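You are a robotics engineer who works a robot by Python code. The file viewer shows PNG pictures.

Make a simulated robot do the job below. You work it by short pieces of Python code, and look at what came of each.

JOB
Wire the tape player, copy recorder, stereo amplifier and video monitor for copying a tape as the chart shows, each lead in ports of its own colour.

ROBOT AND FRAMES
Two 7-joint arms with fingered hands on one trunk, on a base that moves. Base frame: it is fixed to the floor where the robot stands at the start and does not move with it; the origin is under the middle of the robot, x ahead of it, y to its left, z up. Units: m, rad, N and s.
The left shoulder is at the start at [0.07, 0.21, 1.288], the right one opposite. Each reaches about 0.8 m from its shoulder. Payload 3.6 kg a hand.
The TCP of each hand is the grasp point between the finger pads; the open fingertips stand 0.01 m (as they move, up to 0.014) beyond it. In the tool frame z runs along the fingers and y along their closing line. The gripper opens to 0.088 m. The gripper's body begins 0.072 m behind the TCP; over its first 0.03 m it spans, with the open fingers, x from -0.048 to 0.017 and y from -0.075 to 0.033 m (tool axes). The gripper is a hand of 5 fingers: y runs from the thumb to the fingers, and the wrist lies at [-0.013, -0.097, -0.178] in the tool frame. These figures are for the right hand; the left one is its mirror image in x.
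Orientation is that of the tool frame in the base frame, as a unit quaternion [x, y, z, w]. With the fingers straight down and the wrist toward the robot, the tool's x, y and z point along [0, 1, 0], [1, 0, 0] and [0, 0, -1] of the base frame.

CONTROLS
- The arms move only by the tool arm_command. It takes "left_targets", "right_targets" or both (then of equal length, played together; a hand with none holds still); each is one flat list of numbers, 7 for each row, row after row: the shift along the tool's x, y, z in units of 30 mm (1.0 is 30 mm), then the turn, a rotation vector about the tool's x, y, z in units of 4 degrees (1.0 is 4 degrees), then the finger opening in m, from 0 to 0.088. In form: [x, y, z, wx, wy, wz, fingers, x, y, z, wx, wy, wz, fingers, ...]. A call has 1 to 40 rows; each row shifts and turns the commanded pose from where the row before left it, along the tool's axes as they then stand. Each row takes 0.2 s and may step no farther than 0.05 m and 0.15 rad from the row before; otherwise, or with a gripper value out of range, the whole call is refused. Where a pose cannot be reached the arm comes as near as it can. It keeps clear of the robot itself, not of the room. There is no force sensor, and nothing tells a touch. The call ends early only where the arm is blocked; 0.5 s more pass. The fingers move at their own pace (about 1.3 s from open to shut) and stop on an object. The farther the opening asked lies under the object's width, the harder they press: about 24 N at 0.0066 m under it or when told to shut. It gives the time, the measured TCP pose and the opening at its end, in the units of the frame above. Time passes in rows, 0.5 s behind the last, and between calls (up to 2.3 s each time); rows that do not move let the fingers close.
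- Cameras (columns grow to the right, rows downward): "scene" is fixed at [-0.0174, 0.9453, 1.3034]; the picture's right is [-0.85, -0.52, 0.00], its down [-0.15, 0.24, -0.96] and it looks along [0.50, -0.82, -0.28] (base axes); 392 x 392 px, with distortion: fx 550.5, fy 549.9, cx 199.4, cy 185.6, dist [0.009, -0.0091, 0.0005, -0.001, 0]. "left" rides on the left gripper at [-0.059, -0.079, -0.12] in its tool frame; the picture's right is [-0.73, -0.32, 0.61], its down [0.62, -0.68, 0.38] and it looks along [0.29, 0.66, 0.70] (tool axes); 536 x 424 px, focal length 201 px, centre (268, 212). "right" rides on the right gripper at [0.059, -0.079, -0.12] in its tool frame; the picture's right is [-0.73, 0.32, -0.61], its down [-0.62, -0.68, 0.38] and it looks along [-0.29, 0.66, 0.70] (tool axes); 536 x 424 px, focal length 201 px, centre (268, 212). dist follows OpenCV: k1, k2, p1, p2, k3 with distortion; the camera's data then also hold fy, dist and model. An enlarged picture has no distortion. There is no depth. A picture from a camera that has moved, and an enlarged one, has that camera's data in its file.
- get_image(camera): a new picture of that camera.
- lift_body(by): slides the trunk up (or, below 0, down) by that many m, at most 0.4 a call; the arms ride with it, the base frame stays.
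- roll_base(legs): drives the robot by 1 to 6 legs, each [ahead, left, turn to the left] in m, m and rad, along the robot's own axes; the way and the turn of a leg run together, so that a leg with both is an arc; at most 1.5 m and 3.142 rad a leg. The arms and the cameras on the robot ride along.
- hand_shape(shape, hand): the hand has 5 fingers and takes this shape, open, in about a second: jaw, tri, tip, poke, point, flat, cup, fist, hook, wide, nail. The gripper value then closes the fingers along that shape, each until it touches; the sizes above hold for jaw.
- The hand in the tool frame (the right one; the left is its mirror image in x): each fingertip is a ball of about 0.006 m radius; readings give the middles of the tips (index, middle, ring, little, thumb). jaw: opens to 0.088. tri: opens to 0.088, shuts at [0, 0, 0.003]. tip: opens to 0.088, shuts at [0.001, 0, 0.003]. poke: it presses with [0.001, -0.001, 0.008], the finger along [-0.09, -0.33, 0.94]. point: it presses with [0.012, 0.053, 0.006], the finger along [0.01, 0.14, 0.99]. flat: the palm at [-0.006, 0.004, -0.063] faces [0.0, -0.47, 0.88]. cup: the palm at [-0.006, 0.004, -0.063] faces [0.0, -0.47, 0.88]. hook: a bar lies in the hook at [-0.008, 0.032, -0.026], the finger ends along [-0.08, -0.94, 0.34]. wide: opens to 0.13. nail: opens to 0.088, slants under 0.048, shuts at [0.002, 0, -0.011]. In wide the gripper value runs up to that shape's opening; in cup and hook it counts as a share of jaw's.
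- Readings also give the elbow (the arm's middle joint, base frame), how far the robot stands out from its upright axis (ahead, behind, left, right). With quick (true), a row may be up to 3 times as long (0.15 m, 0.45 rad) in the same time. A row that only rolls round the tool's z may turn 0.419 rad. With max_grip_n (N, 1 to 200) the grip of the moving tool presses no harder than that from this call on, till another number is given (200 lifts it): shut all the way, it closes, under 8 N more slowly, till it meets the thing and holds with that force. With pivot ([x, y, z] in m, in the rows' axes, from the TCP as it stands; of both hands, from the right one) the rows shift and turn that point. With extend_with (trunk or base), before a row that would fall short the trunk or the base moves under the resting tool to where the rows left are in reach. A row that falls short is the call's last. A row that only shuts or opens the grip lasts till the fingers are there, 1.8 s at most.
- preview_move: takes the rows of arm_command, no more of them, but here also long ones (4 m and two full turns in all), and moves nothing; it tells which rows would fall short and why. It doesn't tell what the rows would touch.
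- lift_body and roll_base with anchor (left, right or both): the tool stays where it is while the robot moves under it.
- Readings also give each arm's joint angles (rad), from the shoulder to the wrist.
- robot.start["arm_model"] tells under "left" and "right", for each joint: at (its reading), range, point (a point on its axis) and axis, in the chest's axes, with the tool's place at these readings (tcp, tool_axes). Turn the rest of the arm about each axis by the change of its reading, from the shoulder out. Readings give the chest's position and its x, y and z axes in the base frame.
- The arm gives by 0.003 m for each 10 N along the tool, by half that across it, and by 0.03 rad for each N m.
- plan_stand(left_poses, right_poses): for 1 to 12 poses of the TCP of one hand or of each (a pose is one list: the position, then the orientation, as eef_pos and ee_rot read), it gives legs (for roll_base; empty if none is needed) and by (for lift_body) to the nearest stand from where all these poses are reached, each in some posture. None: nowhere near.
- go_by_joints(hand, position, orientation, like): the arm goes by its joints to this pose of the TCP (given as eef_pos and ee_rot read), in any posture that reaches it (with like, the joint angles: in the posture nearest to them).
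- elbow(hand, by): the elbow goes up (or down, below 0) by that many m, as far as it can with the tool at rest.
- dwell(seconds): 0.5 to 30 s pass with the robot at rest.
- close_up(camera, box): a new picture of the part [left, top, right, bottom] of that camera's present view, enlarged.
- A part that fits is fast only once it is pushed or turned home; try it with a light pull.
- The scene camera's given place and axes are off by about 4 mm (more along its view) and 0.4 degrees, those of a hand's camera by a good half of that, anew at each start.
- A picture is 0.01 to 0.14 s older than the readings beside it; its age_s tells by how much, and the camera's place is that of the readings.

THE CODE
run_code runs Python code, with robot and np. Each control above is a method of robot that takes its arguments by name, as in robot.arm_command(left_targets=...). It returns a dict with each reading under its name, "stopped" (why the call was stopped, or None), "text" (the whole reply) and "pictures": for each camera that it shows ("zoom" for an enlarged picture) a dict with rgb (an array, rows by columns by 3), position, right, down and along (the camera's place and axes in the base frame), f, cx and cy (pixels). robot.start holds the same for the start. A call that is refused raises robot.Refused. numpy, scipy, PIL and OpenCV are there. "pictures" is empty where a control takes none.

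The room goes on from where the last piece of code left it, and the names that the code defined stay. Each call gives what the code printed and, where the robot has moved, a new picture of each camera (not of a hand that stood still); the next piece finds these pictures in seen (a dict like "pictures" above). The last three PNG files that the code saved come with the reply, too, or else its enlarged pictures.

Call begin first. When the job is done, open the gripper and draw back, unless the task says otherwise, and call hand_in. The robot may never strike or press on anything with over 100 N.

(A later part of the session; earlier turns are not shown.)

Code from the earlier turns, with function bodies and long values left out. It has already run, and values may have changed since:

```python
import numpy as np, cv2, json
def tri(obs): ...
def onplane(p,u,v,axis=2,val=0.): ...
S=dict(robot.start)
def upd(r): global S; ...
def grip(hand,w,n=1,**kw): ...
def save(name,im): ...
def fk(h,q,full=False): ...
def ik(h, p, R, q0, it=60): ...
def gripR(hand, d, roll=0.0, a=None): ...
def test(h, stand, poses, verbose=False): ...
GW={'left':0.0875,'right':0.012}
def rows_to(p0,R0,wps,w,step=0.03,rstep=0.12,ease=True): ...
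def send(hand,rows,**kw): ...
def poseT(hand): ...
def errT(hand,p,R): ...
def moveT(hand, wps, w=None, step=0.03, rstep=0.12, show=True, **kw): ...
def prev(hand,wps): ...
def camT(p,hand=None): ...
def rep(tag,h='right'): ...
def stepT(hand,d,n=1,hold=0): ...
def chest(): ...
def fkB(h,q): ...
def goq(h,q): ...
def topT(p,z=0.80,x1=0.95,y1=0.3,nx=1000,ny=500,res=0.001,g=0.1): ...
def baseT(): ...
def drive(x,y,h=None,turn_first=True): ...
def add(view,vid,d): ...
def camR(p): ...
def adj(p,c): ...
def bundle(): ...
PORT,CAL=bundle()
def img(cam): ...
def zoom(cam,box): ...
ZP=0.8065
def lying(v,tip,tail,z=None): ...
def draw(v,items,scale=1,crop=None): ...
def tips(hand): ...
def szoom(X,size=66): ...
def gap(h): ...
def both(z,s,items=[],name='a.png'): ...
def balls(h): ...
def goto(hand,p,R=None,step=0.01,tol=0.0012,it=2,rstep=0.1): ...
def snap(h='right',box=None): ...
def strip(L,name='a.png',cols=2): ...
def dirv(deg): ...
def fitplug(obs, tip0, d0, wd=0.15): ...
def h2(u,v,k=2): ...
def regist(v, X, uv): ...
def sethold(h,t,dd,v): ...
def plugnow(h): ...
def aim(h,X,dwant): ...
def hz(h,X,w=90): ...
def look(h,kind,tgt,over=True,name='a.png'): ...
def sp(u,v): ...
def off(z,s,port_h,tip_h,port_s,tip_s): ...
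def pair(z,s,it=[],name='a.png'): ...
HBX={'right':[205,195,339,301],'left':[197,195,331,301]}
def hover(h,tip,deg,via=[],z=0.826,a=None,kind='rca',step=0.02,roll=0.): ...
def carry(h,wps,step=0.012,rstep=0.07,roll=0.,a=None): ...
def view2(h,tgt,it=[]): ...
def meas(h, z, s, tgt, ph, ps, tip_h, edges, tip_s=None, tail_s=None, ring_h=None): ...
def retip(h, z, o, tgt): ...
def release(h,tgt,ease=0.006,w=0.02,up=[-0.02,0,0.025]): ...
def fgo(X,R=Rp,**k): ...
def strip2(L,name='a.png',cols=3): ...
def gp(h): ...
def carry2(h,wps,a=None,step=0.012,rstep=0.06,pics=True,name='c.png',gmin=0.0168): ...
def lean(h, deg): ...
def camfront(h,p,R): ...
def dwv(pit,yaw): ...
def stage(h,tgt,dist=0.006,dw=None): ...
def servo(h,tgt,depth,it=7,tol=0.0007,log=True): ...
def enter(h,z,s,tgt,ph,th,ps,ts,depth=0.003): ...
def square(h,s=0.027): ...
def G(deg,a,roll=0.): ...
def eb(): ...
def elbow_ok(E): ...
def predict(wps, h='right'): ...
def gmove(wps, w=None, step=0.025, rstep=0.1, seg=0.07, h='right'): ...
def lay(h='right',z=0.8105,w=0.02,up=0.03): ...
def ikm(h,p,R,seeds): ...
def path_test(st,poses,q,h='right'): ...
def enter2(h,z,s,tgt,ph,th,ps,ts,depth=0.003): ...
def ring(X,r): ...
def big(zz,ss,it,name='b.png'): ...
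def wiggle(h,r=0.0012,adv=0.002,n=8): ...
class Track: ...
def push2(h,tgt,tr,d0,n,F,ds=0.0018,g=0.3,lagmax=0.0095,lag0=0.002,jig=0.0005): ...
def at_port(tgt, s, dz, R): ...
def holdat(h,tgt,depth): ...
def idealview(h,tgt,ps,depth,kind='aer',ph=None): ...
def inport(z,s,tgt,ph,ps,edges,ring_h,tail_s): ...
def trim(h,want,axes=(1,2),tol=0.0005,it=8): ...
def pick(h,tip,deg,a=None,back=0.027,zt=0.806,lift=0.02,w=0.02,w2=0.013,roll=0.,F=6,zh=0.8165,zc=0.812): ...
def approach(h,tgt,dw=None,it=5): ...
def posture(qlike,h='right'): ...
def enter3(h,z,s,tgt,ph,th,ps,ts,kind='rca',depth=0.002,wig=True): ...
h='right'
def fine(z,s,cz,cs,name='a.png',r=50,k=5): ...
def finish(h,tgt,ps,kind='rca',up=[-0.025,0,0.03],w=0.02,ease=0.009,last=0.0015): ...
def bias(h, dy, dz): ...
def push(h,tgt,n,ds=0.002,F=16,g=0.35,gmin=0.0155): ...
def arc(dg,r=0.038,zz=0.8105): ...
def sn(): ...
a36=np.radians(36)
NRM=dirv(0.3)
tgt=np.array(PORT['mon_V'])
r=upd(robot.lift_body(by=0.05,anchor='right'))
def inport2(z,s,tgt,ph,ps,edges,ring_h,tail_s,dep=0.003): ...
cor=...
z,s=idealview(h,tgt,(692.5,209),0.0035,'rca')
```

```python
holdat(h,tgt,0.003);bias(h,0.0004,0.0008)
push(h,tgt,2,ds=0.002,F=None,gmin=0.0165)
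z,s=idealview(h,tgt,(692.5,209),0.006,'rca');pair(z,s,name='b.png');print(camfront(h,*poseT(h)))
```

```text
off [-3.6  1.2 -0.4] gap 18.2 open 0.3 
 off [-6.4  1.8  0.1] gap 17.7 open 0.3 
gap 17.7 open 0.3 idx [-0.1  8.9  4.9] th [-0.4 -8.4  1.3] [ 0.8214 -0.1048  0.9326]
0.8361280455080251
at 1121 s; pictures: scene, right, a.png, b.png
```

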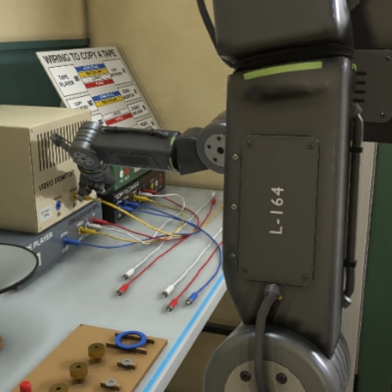

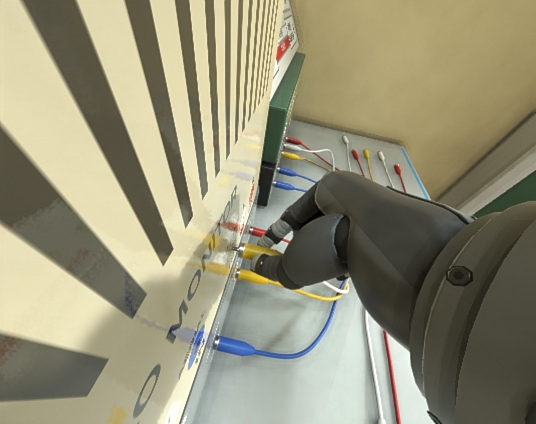

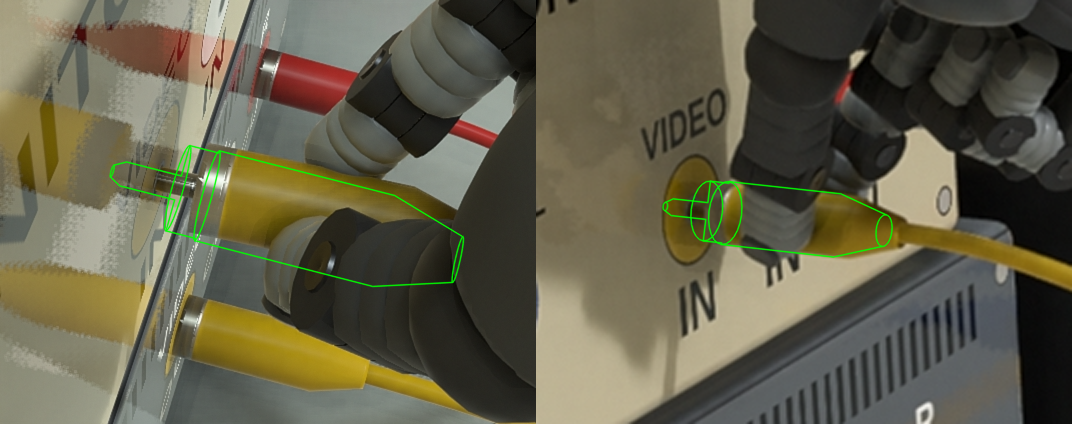

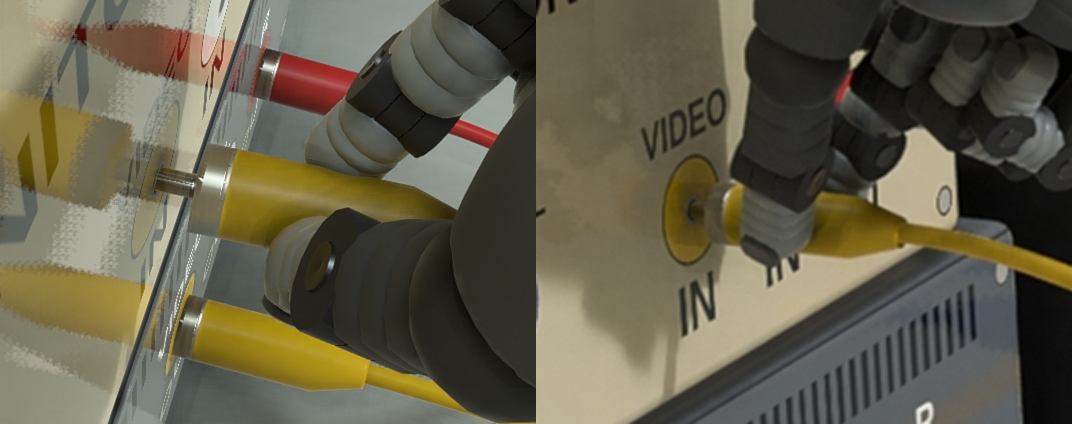

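```python
lean(h,4)
stepT(h,[0.0,0.0016,0.0003],n=2,hold=2);print(np.round((tgt-plugnow(h)[0])*1000,1),gap(h))
z,s=idealview(h,tgt,(692.5,209),0.005,'rca');pair(z,s,name='b.png');print(camfront(h,*poseT(h)))
```

```text
tool z [ 0.5641 -0.0752 -0.8223]
[-5.7  0.4 -0.5] gap 17.9 open 0.3 idx [-0.1  9.1  5.1] th [-0.4 -8.4  1.3]
gap 17.9 open 0.3 idx [-0.1  9.1  5.1] th [-0.4 -8.4  1.3] [ 0.8211 -0.1028  0.9333]
0.826856517644959
at 1123 s; pictures: scene, right, a.png, b.png
```

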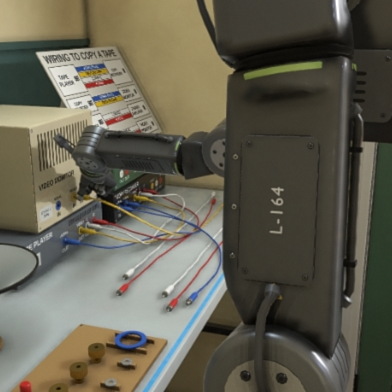

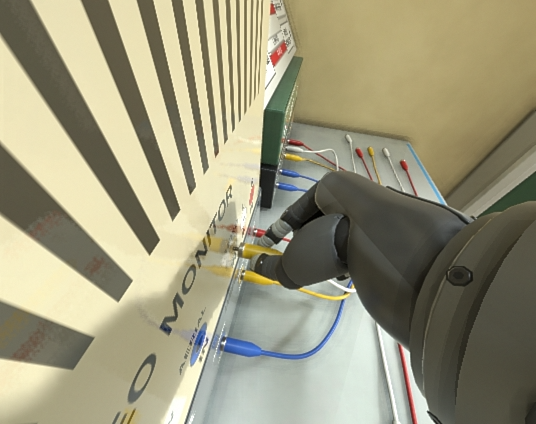

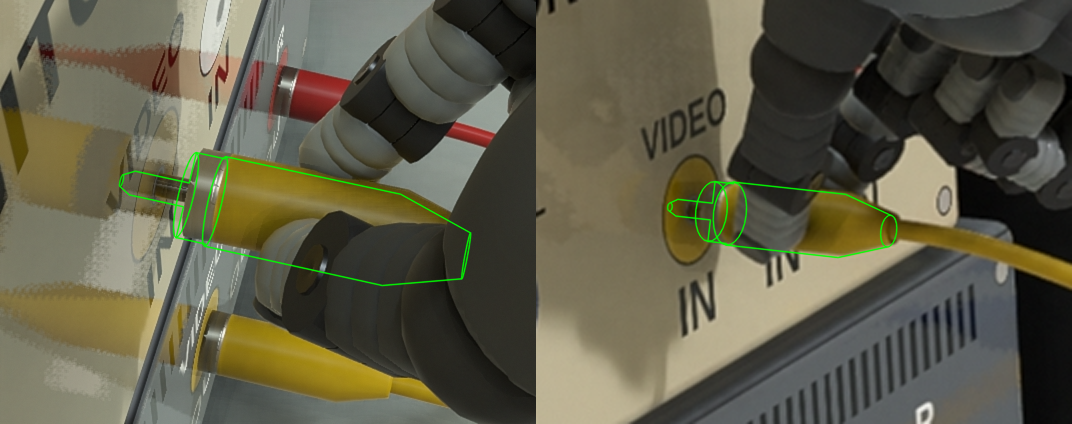

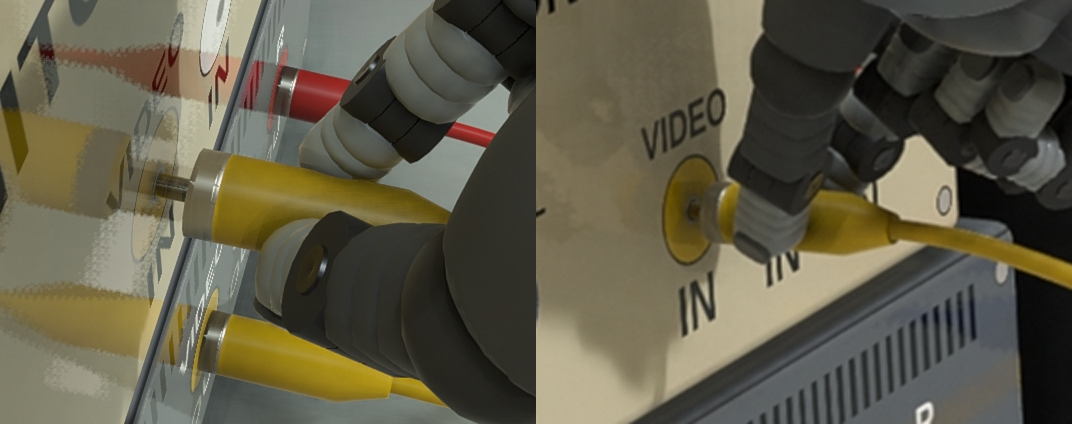

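```python
holdat(h,tgt,0.0047);bias(h,0.0008,-0.0004)
push(h,tgt,3,ds=0.002,F=12,gmin=0.0155)
z,s=idealview(h,tgt,(692.5,209),0.009,'rca');pair(z,s,name='b.png');print(camfront(h,*poseT(h)))
```

```text
F 12 gap 8.3 open 2.4 i
ABORT gap 8.3 open 2.4 idx [1.3 3.8 3. ] th [-0.4 -3.7  0. ]
gap 8.3 open 2.4 idx [1.3 3.8 3. ] th [-0.4 -3.7  0. ] [ 0.8247 -0.1029  0.9357]
0.829192916830381
at 1124 s; pictures: scene, right, a.png, b.png
```

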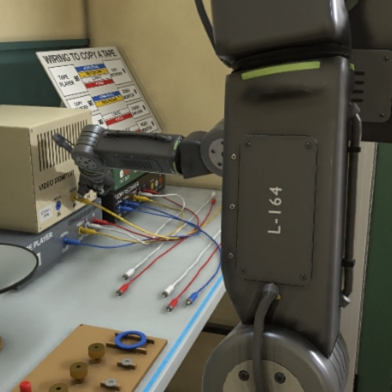

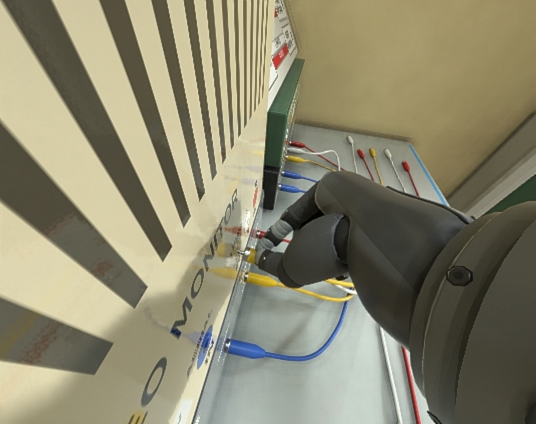

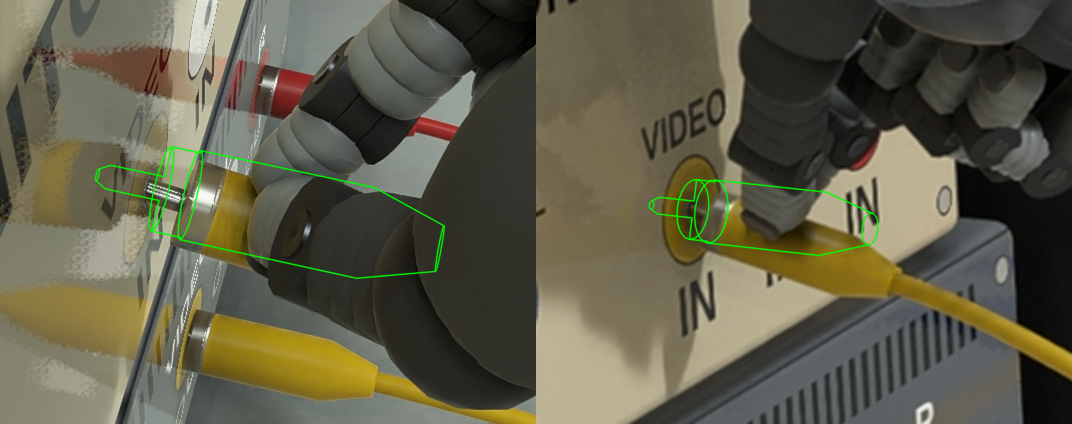

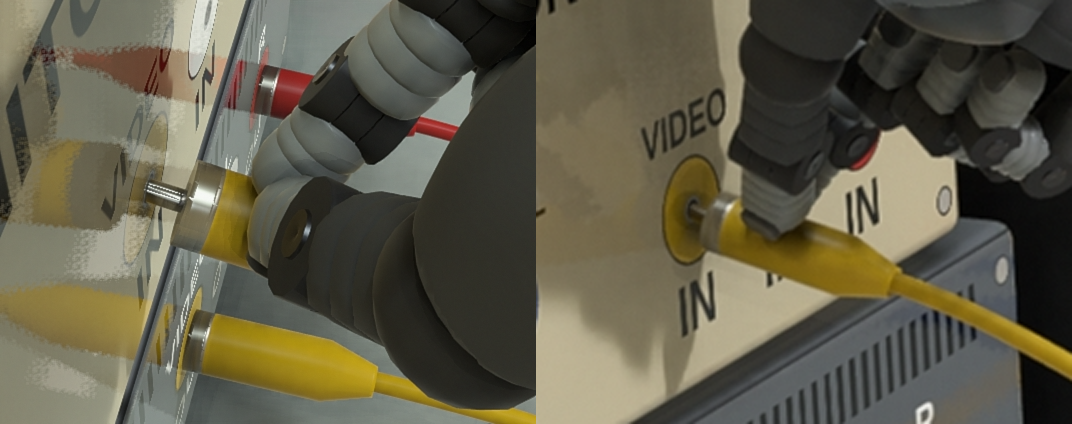

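```python
stepT(h,[-0.002,0,0.004],n=2,hold=1)
GW[h]=0.016;grip(h,0.016,max_grip_n=6)
stepT(h,[-0.02,0,0.002],n=4,hold=2);print(poseT(h)[0],gap(h))
z=hz(h,tgt+[-0.018,0,-0.003]);s=szoom(tgt+[-0.02,0,0]);pair(z,s,name='b.png')
```

```text
[ 0.8008 -0.1014  0.9391] gap 25.9 open 14.0 idx [-0.5 12.8  3.2] th [ -0.2 -13.1   2.9]
at 1127 s; pictures: scene, right, b.png
```

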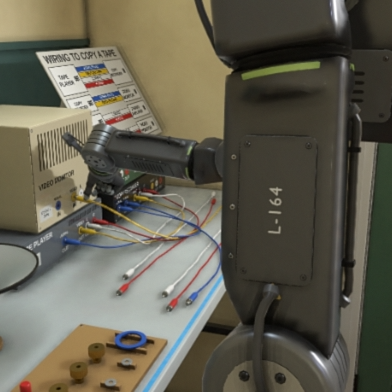

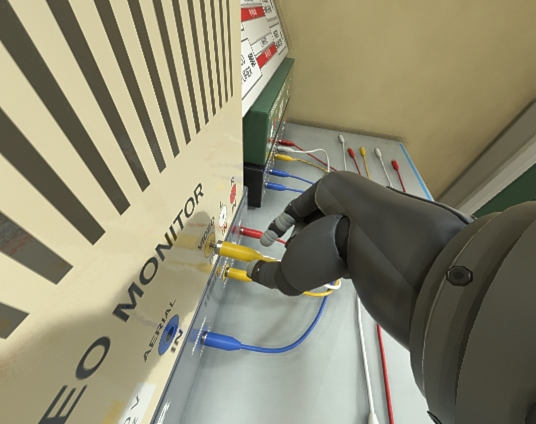

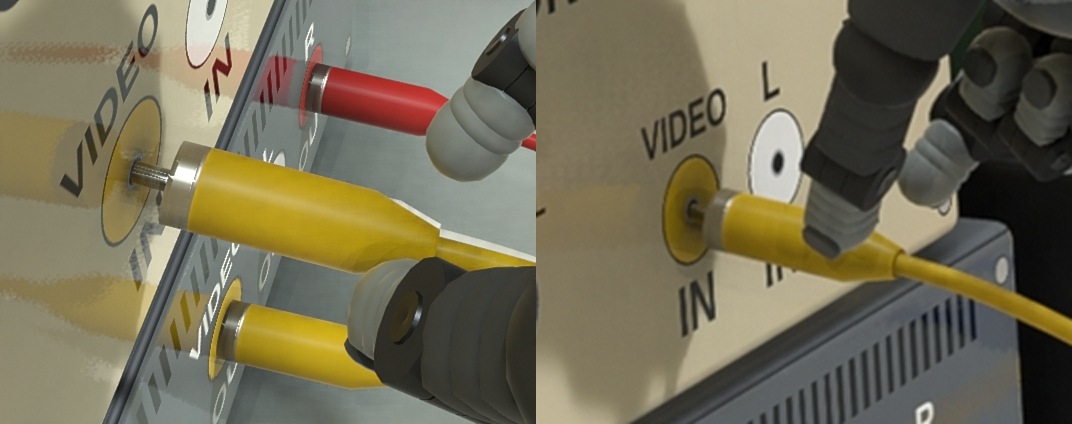

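```python
def regrip(h,z,s,tgt,ph,ps,edges,ring_h,tail_s,tilt=34,roll=0.05,sg=0.029,deep=0.0018,w=0.016,dep=0.004,yaw=-3,kind='rca'):
    zz=regist(z,tgt,ph);ss=regist(s,tgt,sp(*ps))
    obs=[(zz,'e',0.006,e) for e in edges]+[(zz,'c',0.013,ring_h),(zz,'c',dep,ph),(ss,'c',dep,sp(*ps)),(ss,'c',0.047,sp(*tail_s))]
    t,dd=fitplug(obs,tgt+NRM*dep,NRM,wd=0.4);dep=(t-tgt)@NRM
    P,e=tri([(z,*ph),(s,*sp(*ps))]);print('depth',dep,'port',P,e,(P-tgt)*1000)
    sh=(P-tgt)*[1,1,0.7];gpt=t-dd*sg+sh
    R=G(yaw,tilt,roll);p=gpt+[0,0,-deep]-R@np.array([0.0,0,0.003]);print(p,camfront(h,p,R))
    if GW[h]!=w: GW[h]=w;grip(h,w)
    moveT(h,[(p+[-0.004,0,0.012],R)],step=0.006,rstep=0.05,show=False);goto(h,p,R,step=0.004,it=1);trim(h,p,axes=(1,2),tol=0.0006,it=3)
    GW[h]=0;grip(h,0.0,max_grip_n=6);upd(robot.dwell(seconds=0.5));m=np.mean(tips(h),0);print(gap(h),'mid-axis',np.round((m-gpt)*1000,1))
    cor=(dd-NRM)*(sg-dep);stepT(h,[0.0005,cor[1],cor[2]],n=3,hold=2);print('cor',cor*1000,gap(h))
    holdat(h,tgt,dep)
    return idealview(h,tgt,ps,dep,kind)
z,s=regrip(h,z,s,tgt,(134,171),(692.5,209),[(250,156),(330,178),(230,242),(320,266)],(202,190),(898,264));pair(z,s,name='b.png')
```

```text
tip [ 0.8475 -0.1042  0.9302] yaw 3.3 pitch 9.8 maxres 1.3
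depth 0.003546812512453552 port [ 0.8451 -0.105   0.9286] [0.0005, 0.0005] [ 1.1602 -0.4202 -0.6994]
[ 0.8185 -0.1063  0.9254] 0.8196379953269862
right at [ 0.8193 -0.1056  0.9253] err [ 0.8  0.7 -0.1] [-0.1 -0.1  0. ] [0.461, 0.216, -0.005, 1.101, -0.469, -1.068, 1.908]
trim [ 0.8  0.7 -0.1] 0
gap 19.4 open 5.4 idx [0.8 9.4 3.6] th [ 0.5 -9.9  1.8] mid-axis [ 1.3  0.6 -1.1]
cor [-0.4112  1.2976  4.3285] gap 19.4 open 5.3 idx [0.8 9.4 3.6] th [ 0.5 -9.9  1.8]
gap 19.4 open 5.3 idx [0.8 9.4 3.6] th [ 0.5 -9.9  1.8] [ 0.8189 -0.1053  0.931 ]
at 1132 s; pictures: scene, right, a.png, b.png
```

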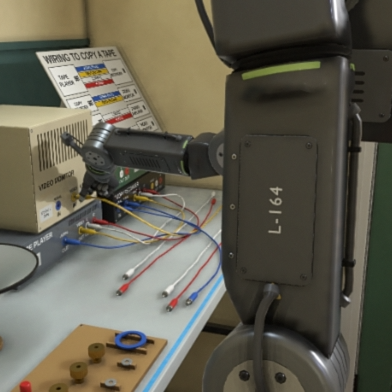

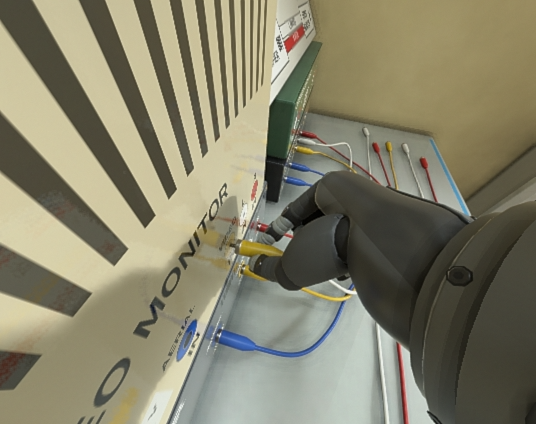

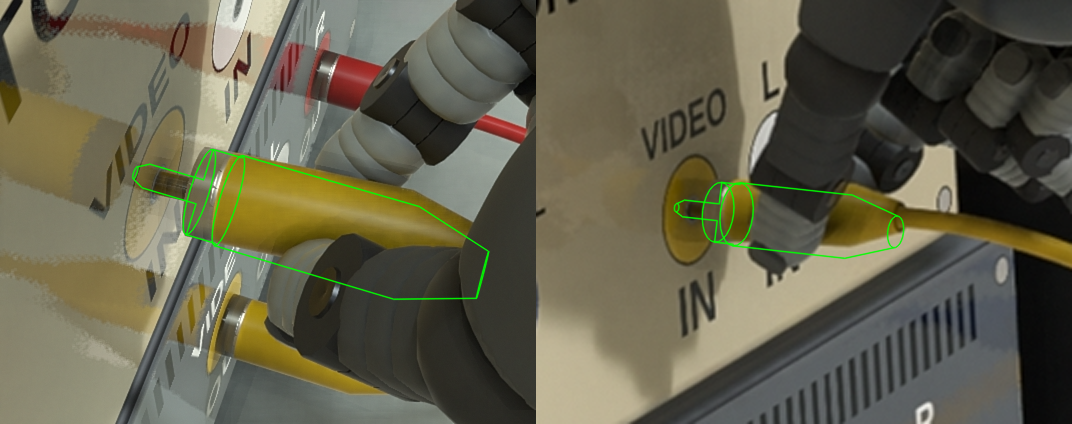

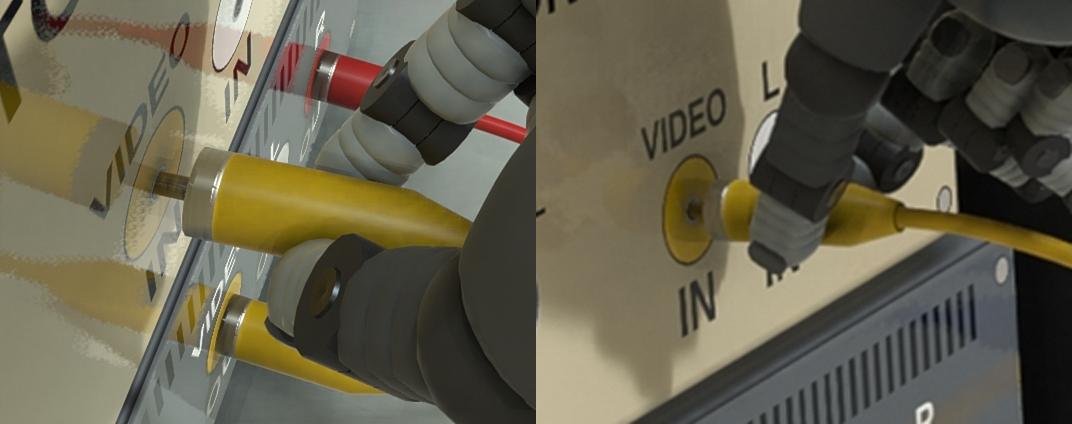

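```python
bias(h,0.001,-0.0016)
stepT(h,[0.0008,0.0007,-0.0015],n=2,hold=1);print(np.round((tgt-plugnow(h)[0])*1000,1),gap(h))
push(h,tgt,4,ds=0.002,F=14,gmin=0.0155)
z,s=idealview(h,tgt,(692.5,209),0.009,'rca');pair(z,s,name='b.png');print(camfront(h,*poseT(h)))
```

```text
[-3.2 -0.2  0.1] gap 18.5 open 5.0 idx [0.8 9.4 3.6] th [ 0.1 -9.   1.7]
F 14 gap 18.6 open 5.4 
 off [-4.  -1.3  1. ] gap 18.2 open 5.4 
 off [-6.9  0.5 -0.8] gap 18.8 open 5.5 
 off [-6.   0.5 -0.3] gap 17.5 open 5.5 
 off [-10.4  -0.9  -0. ] gap 17.3 open 5.5 
gap 17.3 open 5.5 idx [1.3 9.1 3.9] th [-1.1 -7.9  2. ] [ 0.8257 -0.1034  0.9295]
0.8269767327105145
at 1136 s; pictures: scene, right, a.png, b.png
```

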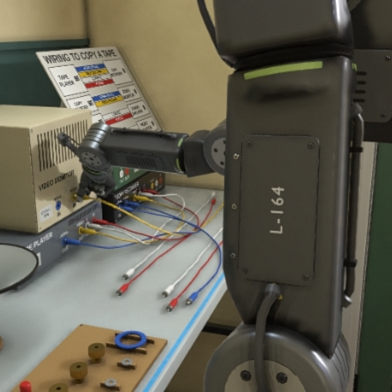

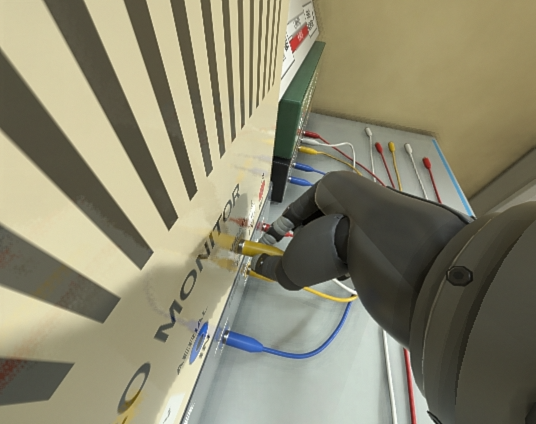

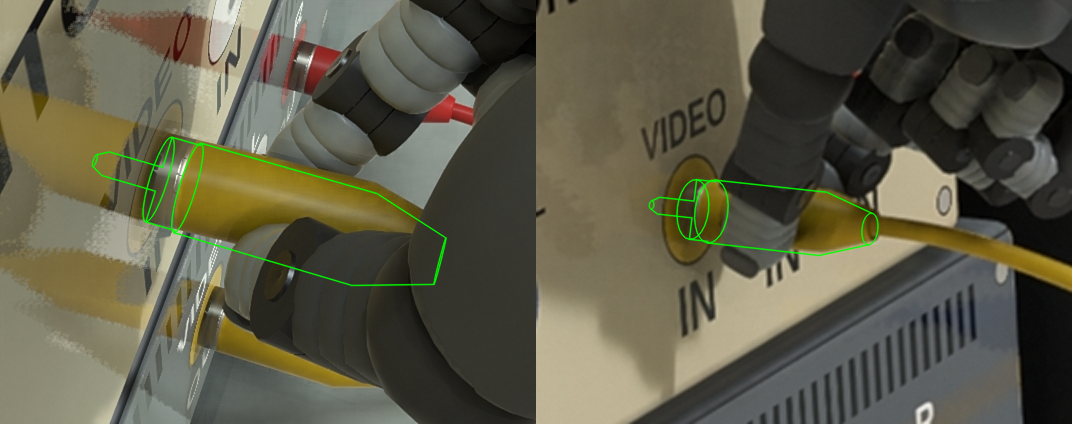

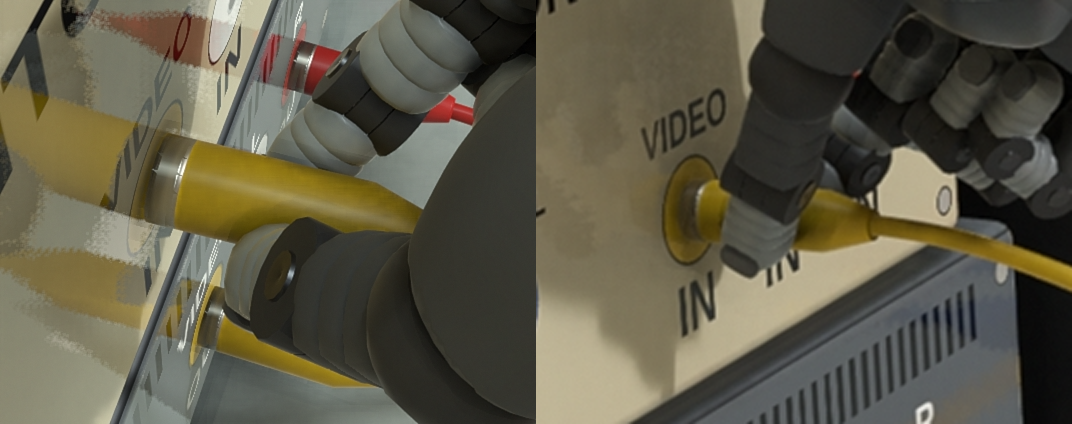

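```python
z,s=finish(h,tgt,(692.5,209),w=0.018,last=0.0015,ease=0.009,up=[-0.03,0,0.025])
gmove([([0.72,-0.05,0.94],G(10,32))],w=0.02)
r=upd(robot.lift_body(by=-0.05,anchor='right'));print(r['stopped'],chest()[0])
gmove([([0.64,-0.04,0.89],G(30,30))],w=0.02)
upd(robot.dwell(seconds=0.5))
v=img(h);save('a.png',topT(v,z=0.803,x1=0.88,y1=0.2,nx=1000,ny=820,res=0.0005,g=0.05))
```

```text
[-10.6  -1.   -0. ] gap 18.4 open 5.6 idx [1.3 9.1 3.9] th [-1.  -9.   1.7]
eased [-8.5 -2.6  0. ]
at [ 0.719  -0.0493  0.9404] [-1.   0.7  0.4] [ 0.3 -0.3 -0.2] elbow [0.3048 0.0165 1.06  ] [0.044, 0.269, -0.047, 1.723, -0.358, -1.203, 1.726]
None [0.128  0.3448 1.3046]
at [ 0.6398 -0.0398  0.8917] [-0.2  0.2  1.7] [-0.1  0.2 -0.4] elbow [ 0.2146 -0.0413  1.0356] [-0.284, 0.466, 0.01, 2.004, -0.063, -1.04, 1.508]
at 1148 s; pictures: scene, right, left, b.png, a.png
```

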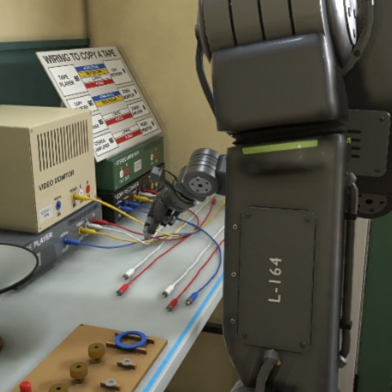

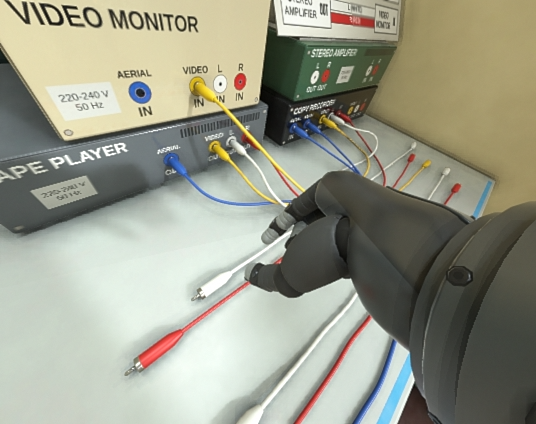

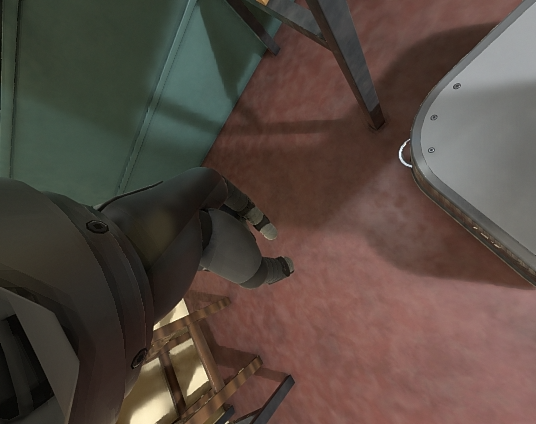

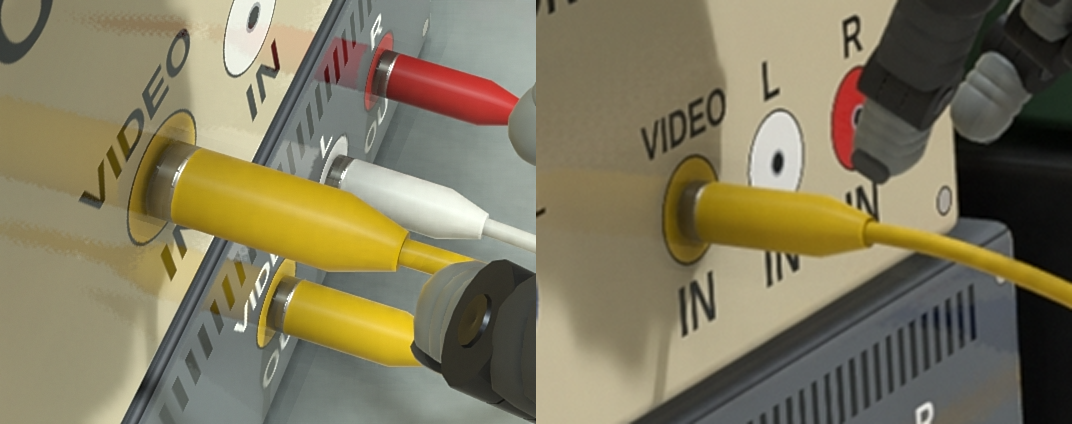

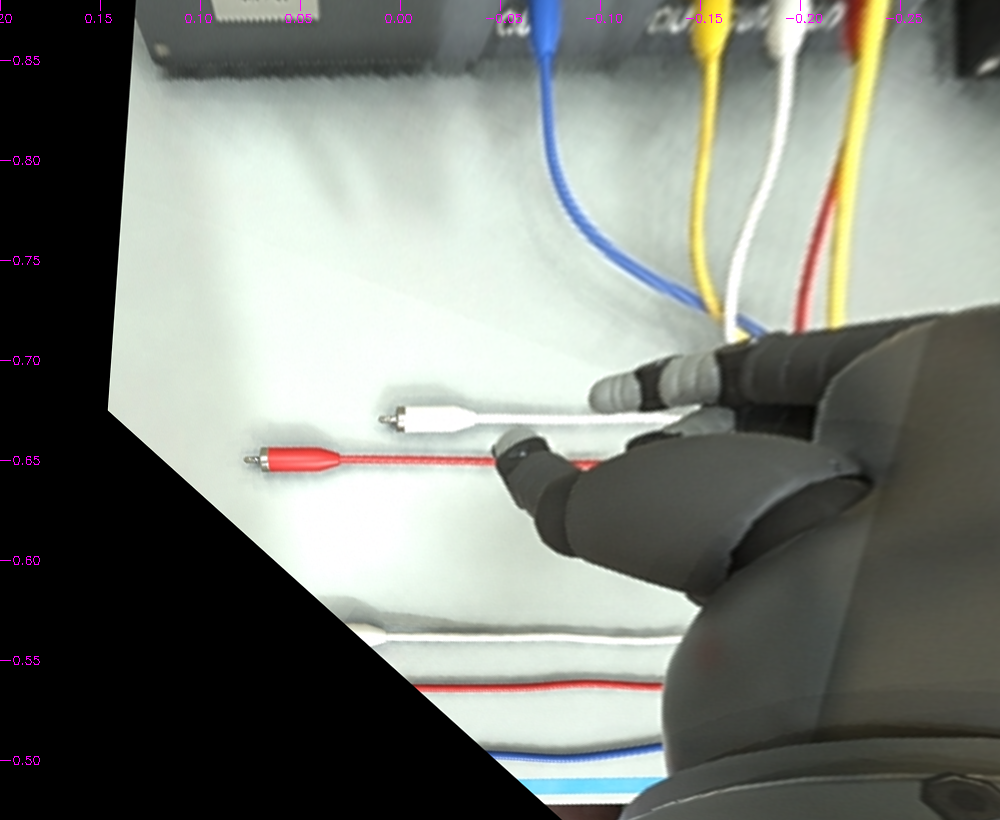

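```python
a,b,d=lying(v,(191,299),(232,272));deg=np.degrees(np.arctan2(d[1],d[0]))
g=a-d*0.029
wps=[([0.65,-0.01,0.875],G(60,33)),([g[0],g[1],0.85],G(deg,36)),([g[0]+0.003,g[1],0.826],G(deg,36))]
prev(h,wps+[([g[0],g[1],0.803],G(deg,36))])
gmove(wps,w=0.017);upd(robot.dwell(seconds=0.5))
z=zoom(h,HBX[h]);s=szoom(g);pair(z,s,[('rca',a,d)]+balls(h))
```

```text
tip [0.67   0.0105 0.8065] tail [ 0.6689 -0.0381  0.8065] len 0.0486 dir deg 88.8
every row is in reach
right fingertips at the last pose, as now bent (base frame): [[0.672, 0.135, 0.799], [0.659, 0.1, 0.831], [0.659, 0.085, 0.827], [0.661, 0.073, 0.826], [0.639, 0.127, 0.8]]
at [ 0.6729 -0.0177  0.8274] [0.6 0.7 1.4] [ 0.1 -0.   0.1] elbow [ 0.3231 -0.1409  1.1155] [0.206, 0.932, -0.672, 1.292, 1.988, -0.463, -0.394]
at 1155 s; pictures: scene, right, a.png
```

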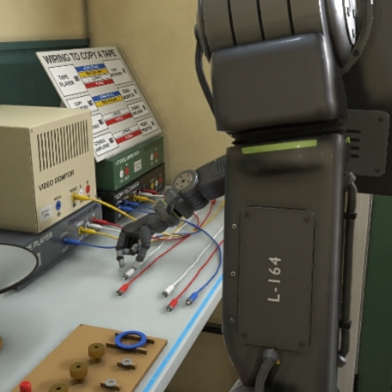

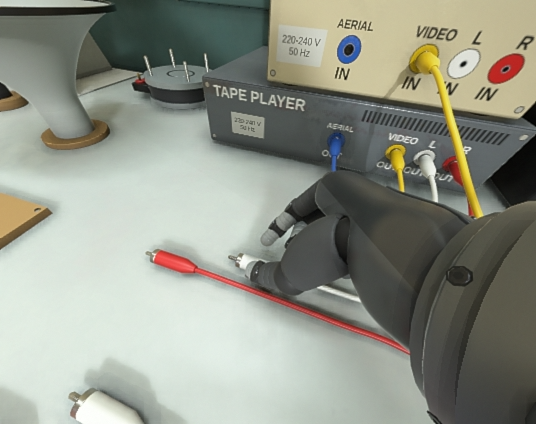

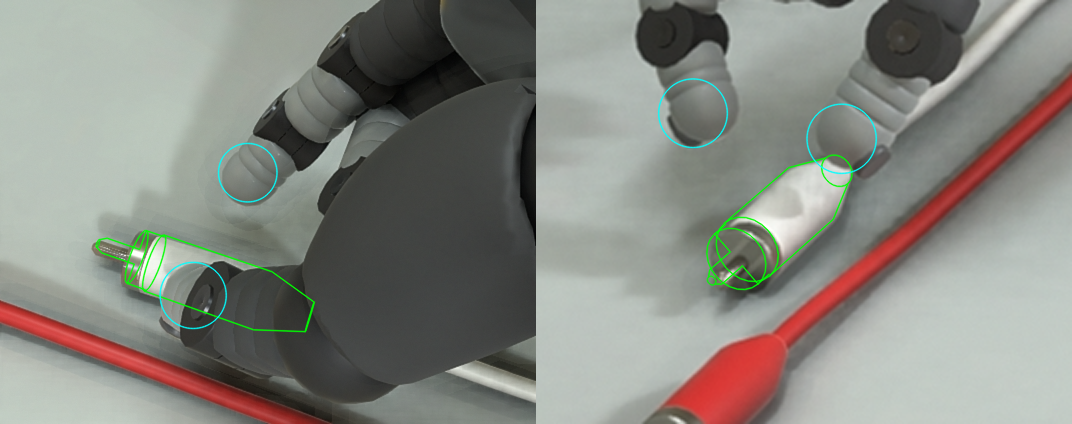

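```python
a=onplane(z,92,245,2,ZP);a2=onplane(s,*sp(718,282),2,ZP);print(a,a2);a=(2*a+a2)/3
g=a-d*0.029;R=G(deg,36)
goto(h,[g[0]+0.003,g[1],0.817],R,step=0.005);stepT(h,[0,0,0.8105-poseT(h)[0][2]],n=2,hold=1)
GW[h]=0.034;grip(h,0.034);print(poseT(h)[0],gap(h))
GW[h]=0.02;grip(h,0.02);stepT(h,[-0.003,0,0.007],n=2,hold=1)
z,s=pick(h,(a[0],a[1]),deg,a=a36,back=0.029,zt=0.802,w=0.02,w2=0.015,F=7,lift=0.016)
```

```text
[0.6691 0.0114 0.8065] [0.6685 0.0108 0.8065]
right at [ 0.6717 -0.0185  0.8172] err [ 0.4 -0.7  0.2] [-0.2  0.1 -0.2] [0.197, 0.908, -0.661, 1.264, 1.99, -0.461, -0.422]
[ 0.6714 -0.0179  0.8114] gap 47.0 open 36.0 idx [-0.2 22.5  3.7] th [ -0.2 -24.5   2.4]
right at [ 0.669  -0.0183  0.8162] err [ 0.7 -0.5 -0.3] [-0.2  0.1 -0.2] [0.185, 0.909, -0.656, 1.271, 1.988, -0.457, -0.424]
near [ 0.6684 -0.0175  0.8115] gap 25.5 open 14.0 idx [ 0.2 12.2  4.9] th [ -0.9 -13.2   2.8]
down [ 0.6686 -0.0182  0.8086] gap 21.4 open 17.4 idx [ 1.3 10.   2.7] th [  2.8 -11.3   1.1] balls [0.8073 0.8093]
shut [ 0.669  -0.0178  0.8089] gap 20.6 open 15.6 idx [0.8 9.  2.1] th [  3.5 -11.4   2.4] balls [0.8078 0.8089]
up [ 0.6684 -0.0185  0.8261] gap 21.1 open 13.4 idx [ 1.  10.3  2.8] th [  2.7 -10.7   1.9]
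at 1167 s; pictures: scene, right, b.png
```

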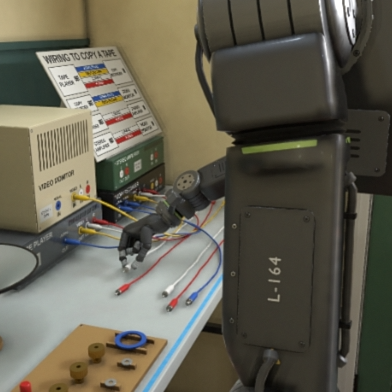

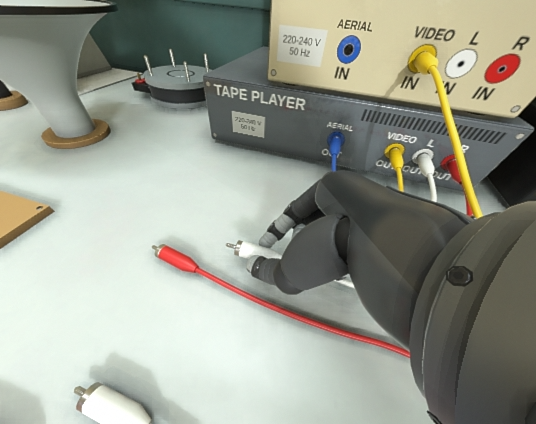

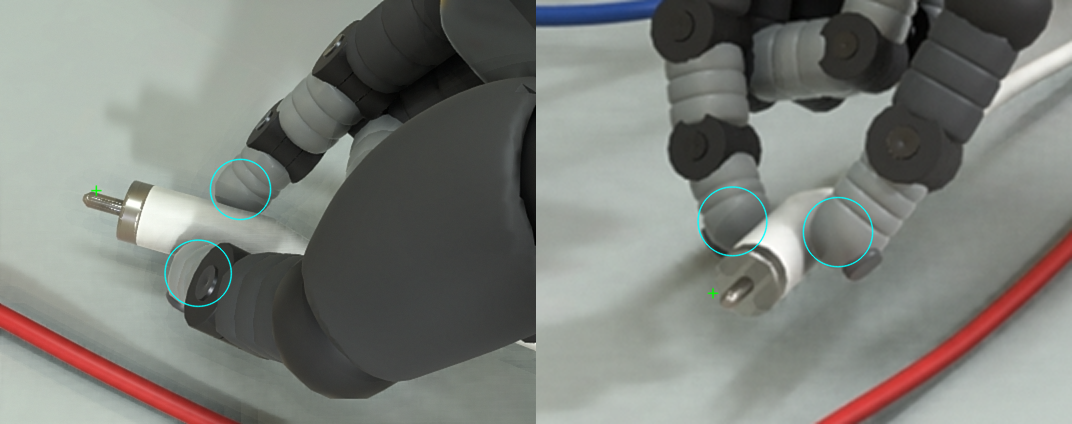

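```python
tgt=np.array(PORT['mon_L'])+[0,-0.0008,-0.0003]
ok=carry2(h,[([0.70,-0.01,0.835],60,0,a36),([0.73,-0.02,0.86],25,0,a36),([0.745,-0.06,0.92],5,0,a36)],step=0.01,rstep=0.07)
if ok:
    r=upd(robot.lift_body(by=0.05,anchor='right'));print(r['stopped'],chest()[0],gap(h))
    ok=carry2(h,[([0.76,-0.11,0.948],-3,0.05,a36),([0.792,-0.137,0.935],-5,0.12,np.radians(33))],step=0.01,rstep=0.07,name='b.png')
upd(robot.dwell(seconds=0.5));eb()
z=hz(h,poseT(h)[0]+[0.028,0,0]);s=szoom(tgt+[-0.02,0,0]);pair(z,s)
```

```text
[ 0.7005 -0.0091  0.8346] 60 gap 19.4 open 10.3 [-0.003, 0.744, -0.367, 1.531, 0.552, -0.433, 1.086]
[ 0.7298 -0.0176  0.8597] 25 gap 18.0 open 9.7  [-0.007, 0.208, 0.012, 1.642, -0.246, -0.873, 1.491]
[ 0.7454 -0.0612  0.9195] 5 gap 11.3 open 9.9  [0.136, 0.227, -0.01, 1.693, -0.417, -1.236, 1.752]
WEAK/LOST
elbow [0.3337 0.0265 1.0101] [0.136, 0.225, -0.012, 1.693, -0.417, -1.236, 1.752]
at 1175 s; pictures: scene, right, c.png, a.png
```

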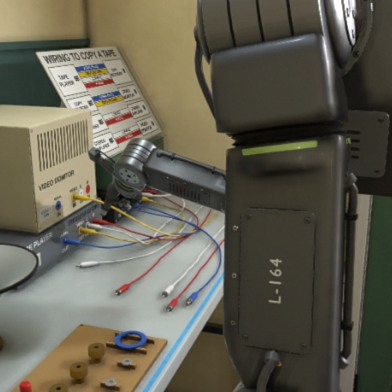

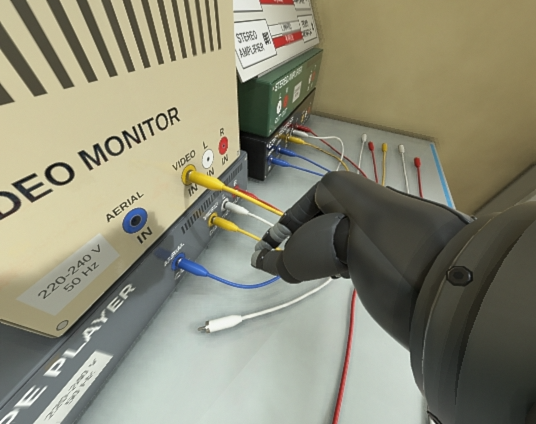

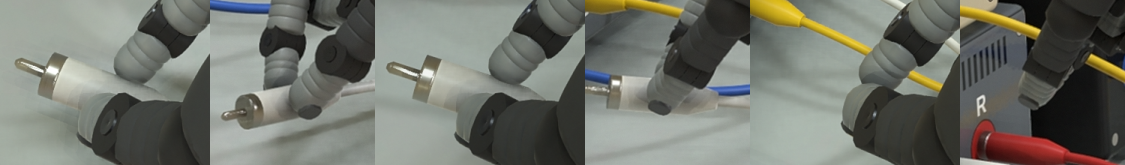

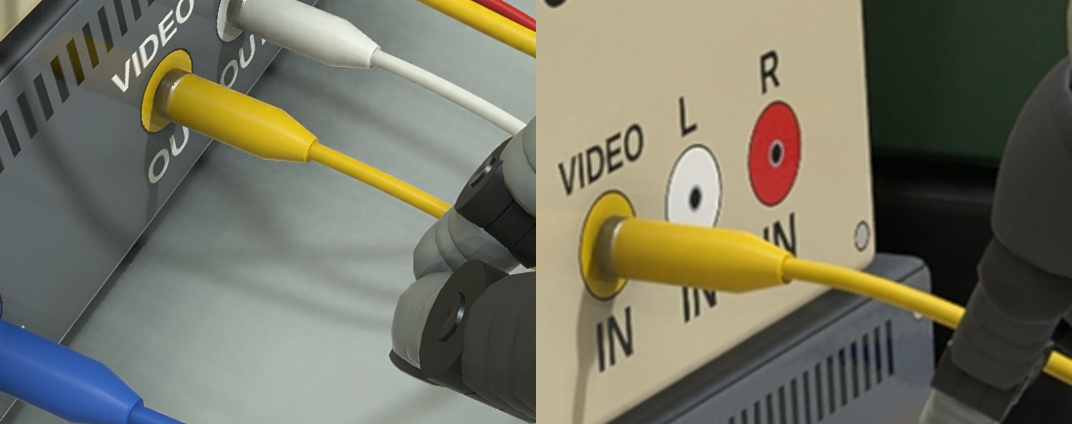

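```python
v=img(h);a,b,d=lying(v,(198,329),(243,319));deg=np.degrees(np.arctan2(d[1],d[0]))
gmove([([0.70,0.0,0.89],G(60,30))],w=0.02)
print(gap(h))
r=upd(robot.hand_shape(shape='nail',hand='right'));print(r['text'][:300]);print(gap(h))
L=[]
for w in (0.04,0.022,0.012,0.004):
    GW[h]=w;grip(h,w);upd(robot.dwell(seconds=0.5));print(w,gap(h),np.round(np.array(S['right_fingertips'])*1000,1)[1:4].tolist())
    L.append(np.hstack([cv2.resize(zoom(h,HBX[h])['rgb'],(268,212)),cv2.resize(szoom(poseT(h)[0]+[0,0,0.01],66)['rgb'],(212,212))]))
save('a.png',np.vstack([np.hstack(L[:2]),np.hstack(L[2:])]))
```

```text
tip [ 0.7923 -0.0104  0.8065] tail [ 0.7533 -0.0391  0.8065] len 0.0484 dir deg 36.3
at [ 0.7006 -0.0008  0.8913] [ 0.6 -0.8  1.3] [0.1 0.3 0. ] elbow [ 0.2846 -0.1014  1.0697] [-0.031, 0.723, -0.229, 1.768, 0.463, -0.761, 1.087]
gap 32.4 open 18.6 idx [-0.3 15.3  4.2] th [  0.5 -17.1   3.3]
time_s: 1180.2
left_eef_pos: [0.1834, 0.7117, 0.5215]
left_ee_rot: [0.621, 0.758, -0.07, -0.187]
left_gripper_width: 0.0192
left_shape: tip
left_fingertips: [[-0.0002, 0.0154, 0.0034], [0.0062, -0.0027, -0.0394], [0.0204, -0.0058, -0.0462], [0.0313, -0.0072, -0.0501], [-0.0005, -0.0167, 0.0022]]
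lef
gap 94.7 open 77.9 idx [-0.2 45.5  2.8] th [  0.1 -49.2   0.8]
0.04 gap 52.3 open 39.8 idx [  0.7  25.6 -11.1] th [ -0.2 -26.7 -11.4] [[-7.5, -3.8, -39.6], [-22.2, -5.6, -46.8], [-30.9, -6.5, -51.5]]
0.022 gap 35.6 open 22.4 idx [  2.   17.3 -11. ] th [  0.8 -18.3 -11.6] [[-8.0, -4.5, -39.0], [-22.2, -5.6, -46.8], [-31.2, -7.0, -51.4]]
0.012 gap 25.4 open 12.5 idx [  2.9  12.3 -10.3] th [  2.4 -13.1 -10.6] [[-8.0, -2.7, -39.4], [-21.0, -5.9, -46.0], [-30.5, -6.3, -52.0]]
0.004 gap 15.5 open 4.4 idx [  3.2   7.6 -10. ] th [  2.   -7.7 -11.9] [[-7.0, -3.0, -38.9], [-21.1, -5.9, -47.1], [-30.5, -6.3, -52.0]]
at 1189 s; pictures: scene, right, a.png
```

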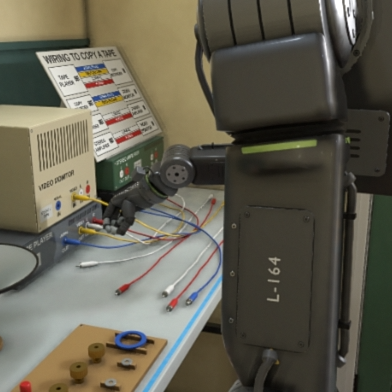

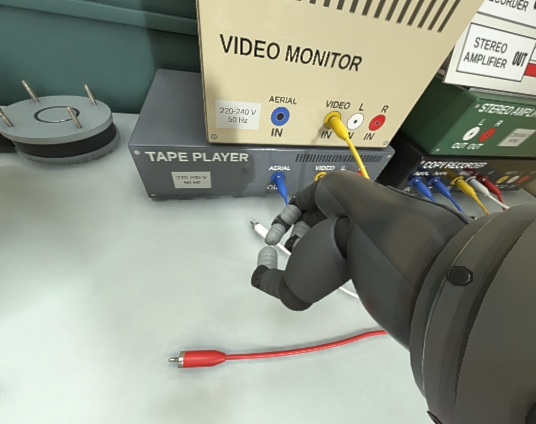

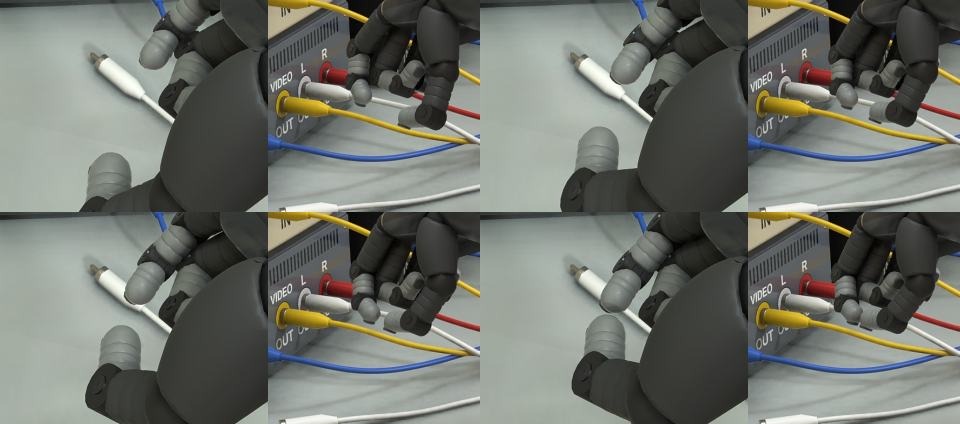

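```python
NP=np.array([0.002,0,-0.011])
GW[h]=0.024;grip(h,0.024)
g=a-d*0.028;R=G(deg,28)
def tcp_for(m,R): return np.array(m)-R@NP
gmove([(tcp_for([g[0]-0.01,g[1],0.86],R),R),(tcp_for([g[0],g[1],0.826],R),R)],w=0.024)
upd(robot.dwell(seconds=0.5))
z=zoom(h,HBX[h]);s=szoom(g);pair(z,s,[('rca',a,d)]+balls(h));print(tips(h))
```

```text
at [ 0.771  -0.0245  0.8172] [-1.4  0.5  1.9] [-0.1  0.1  0. ] elbow [ 0.3519 -0.0054  1.0266] [0.208, 0.349, -0.176, 1.299, -0.059, -0.773, 1.356]
(array([ 0.779 , -0.0404,  0.8269]), array([ 0.7575, -0.0131,  0.8288]))
at 1194 s; pictures: scene, right, a.png
```

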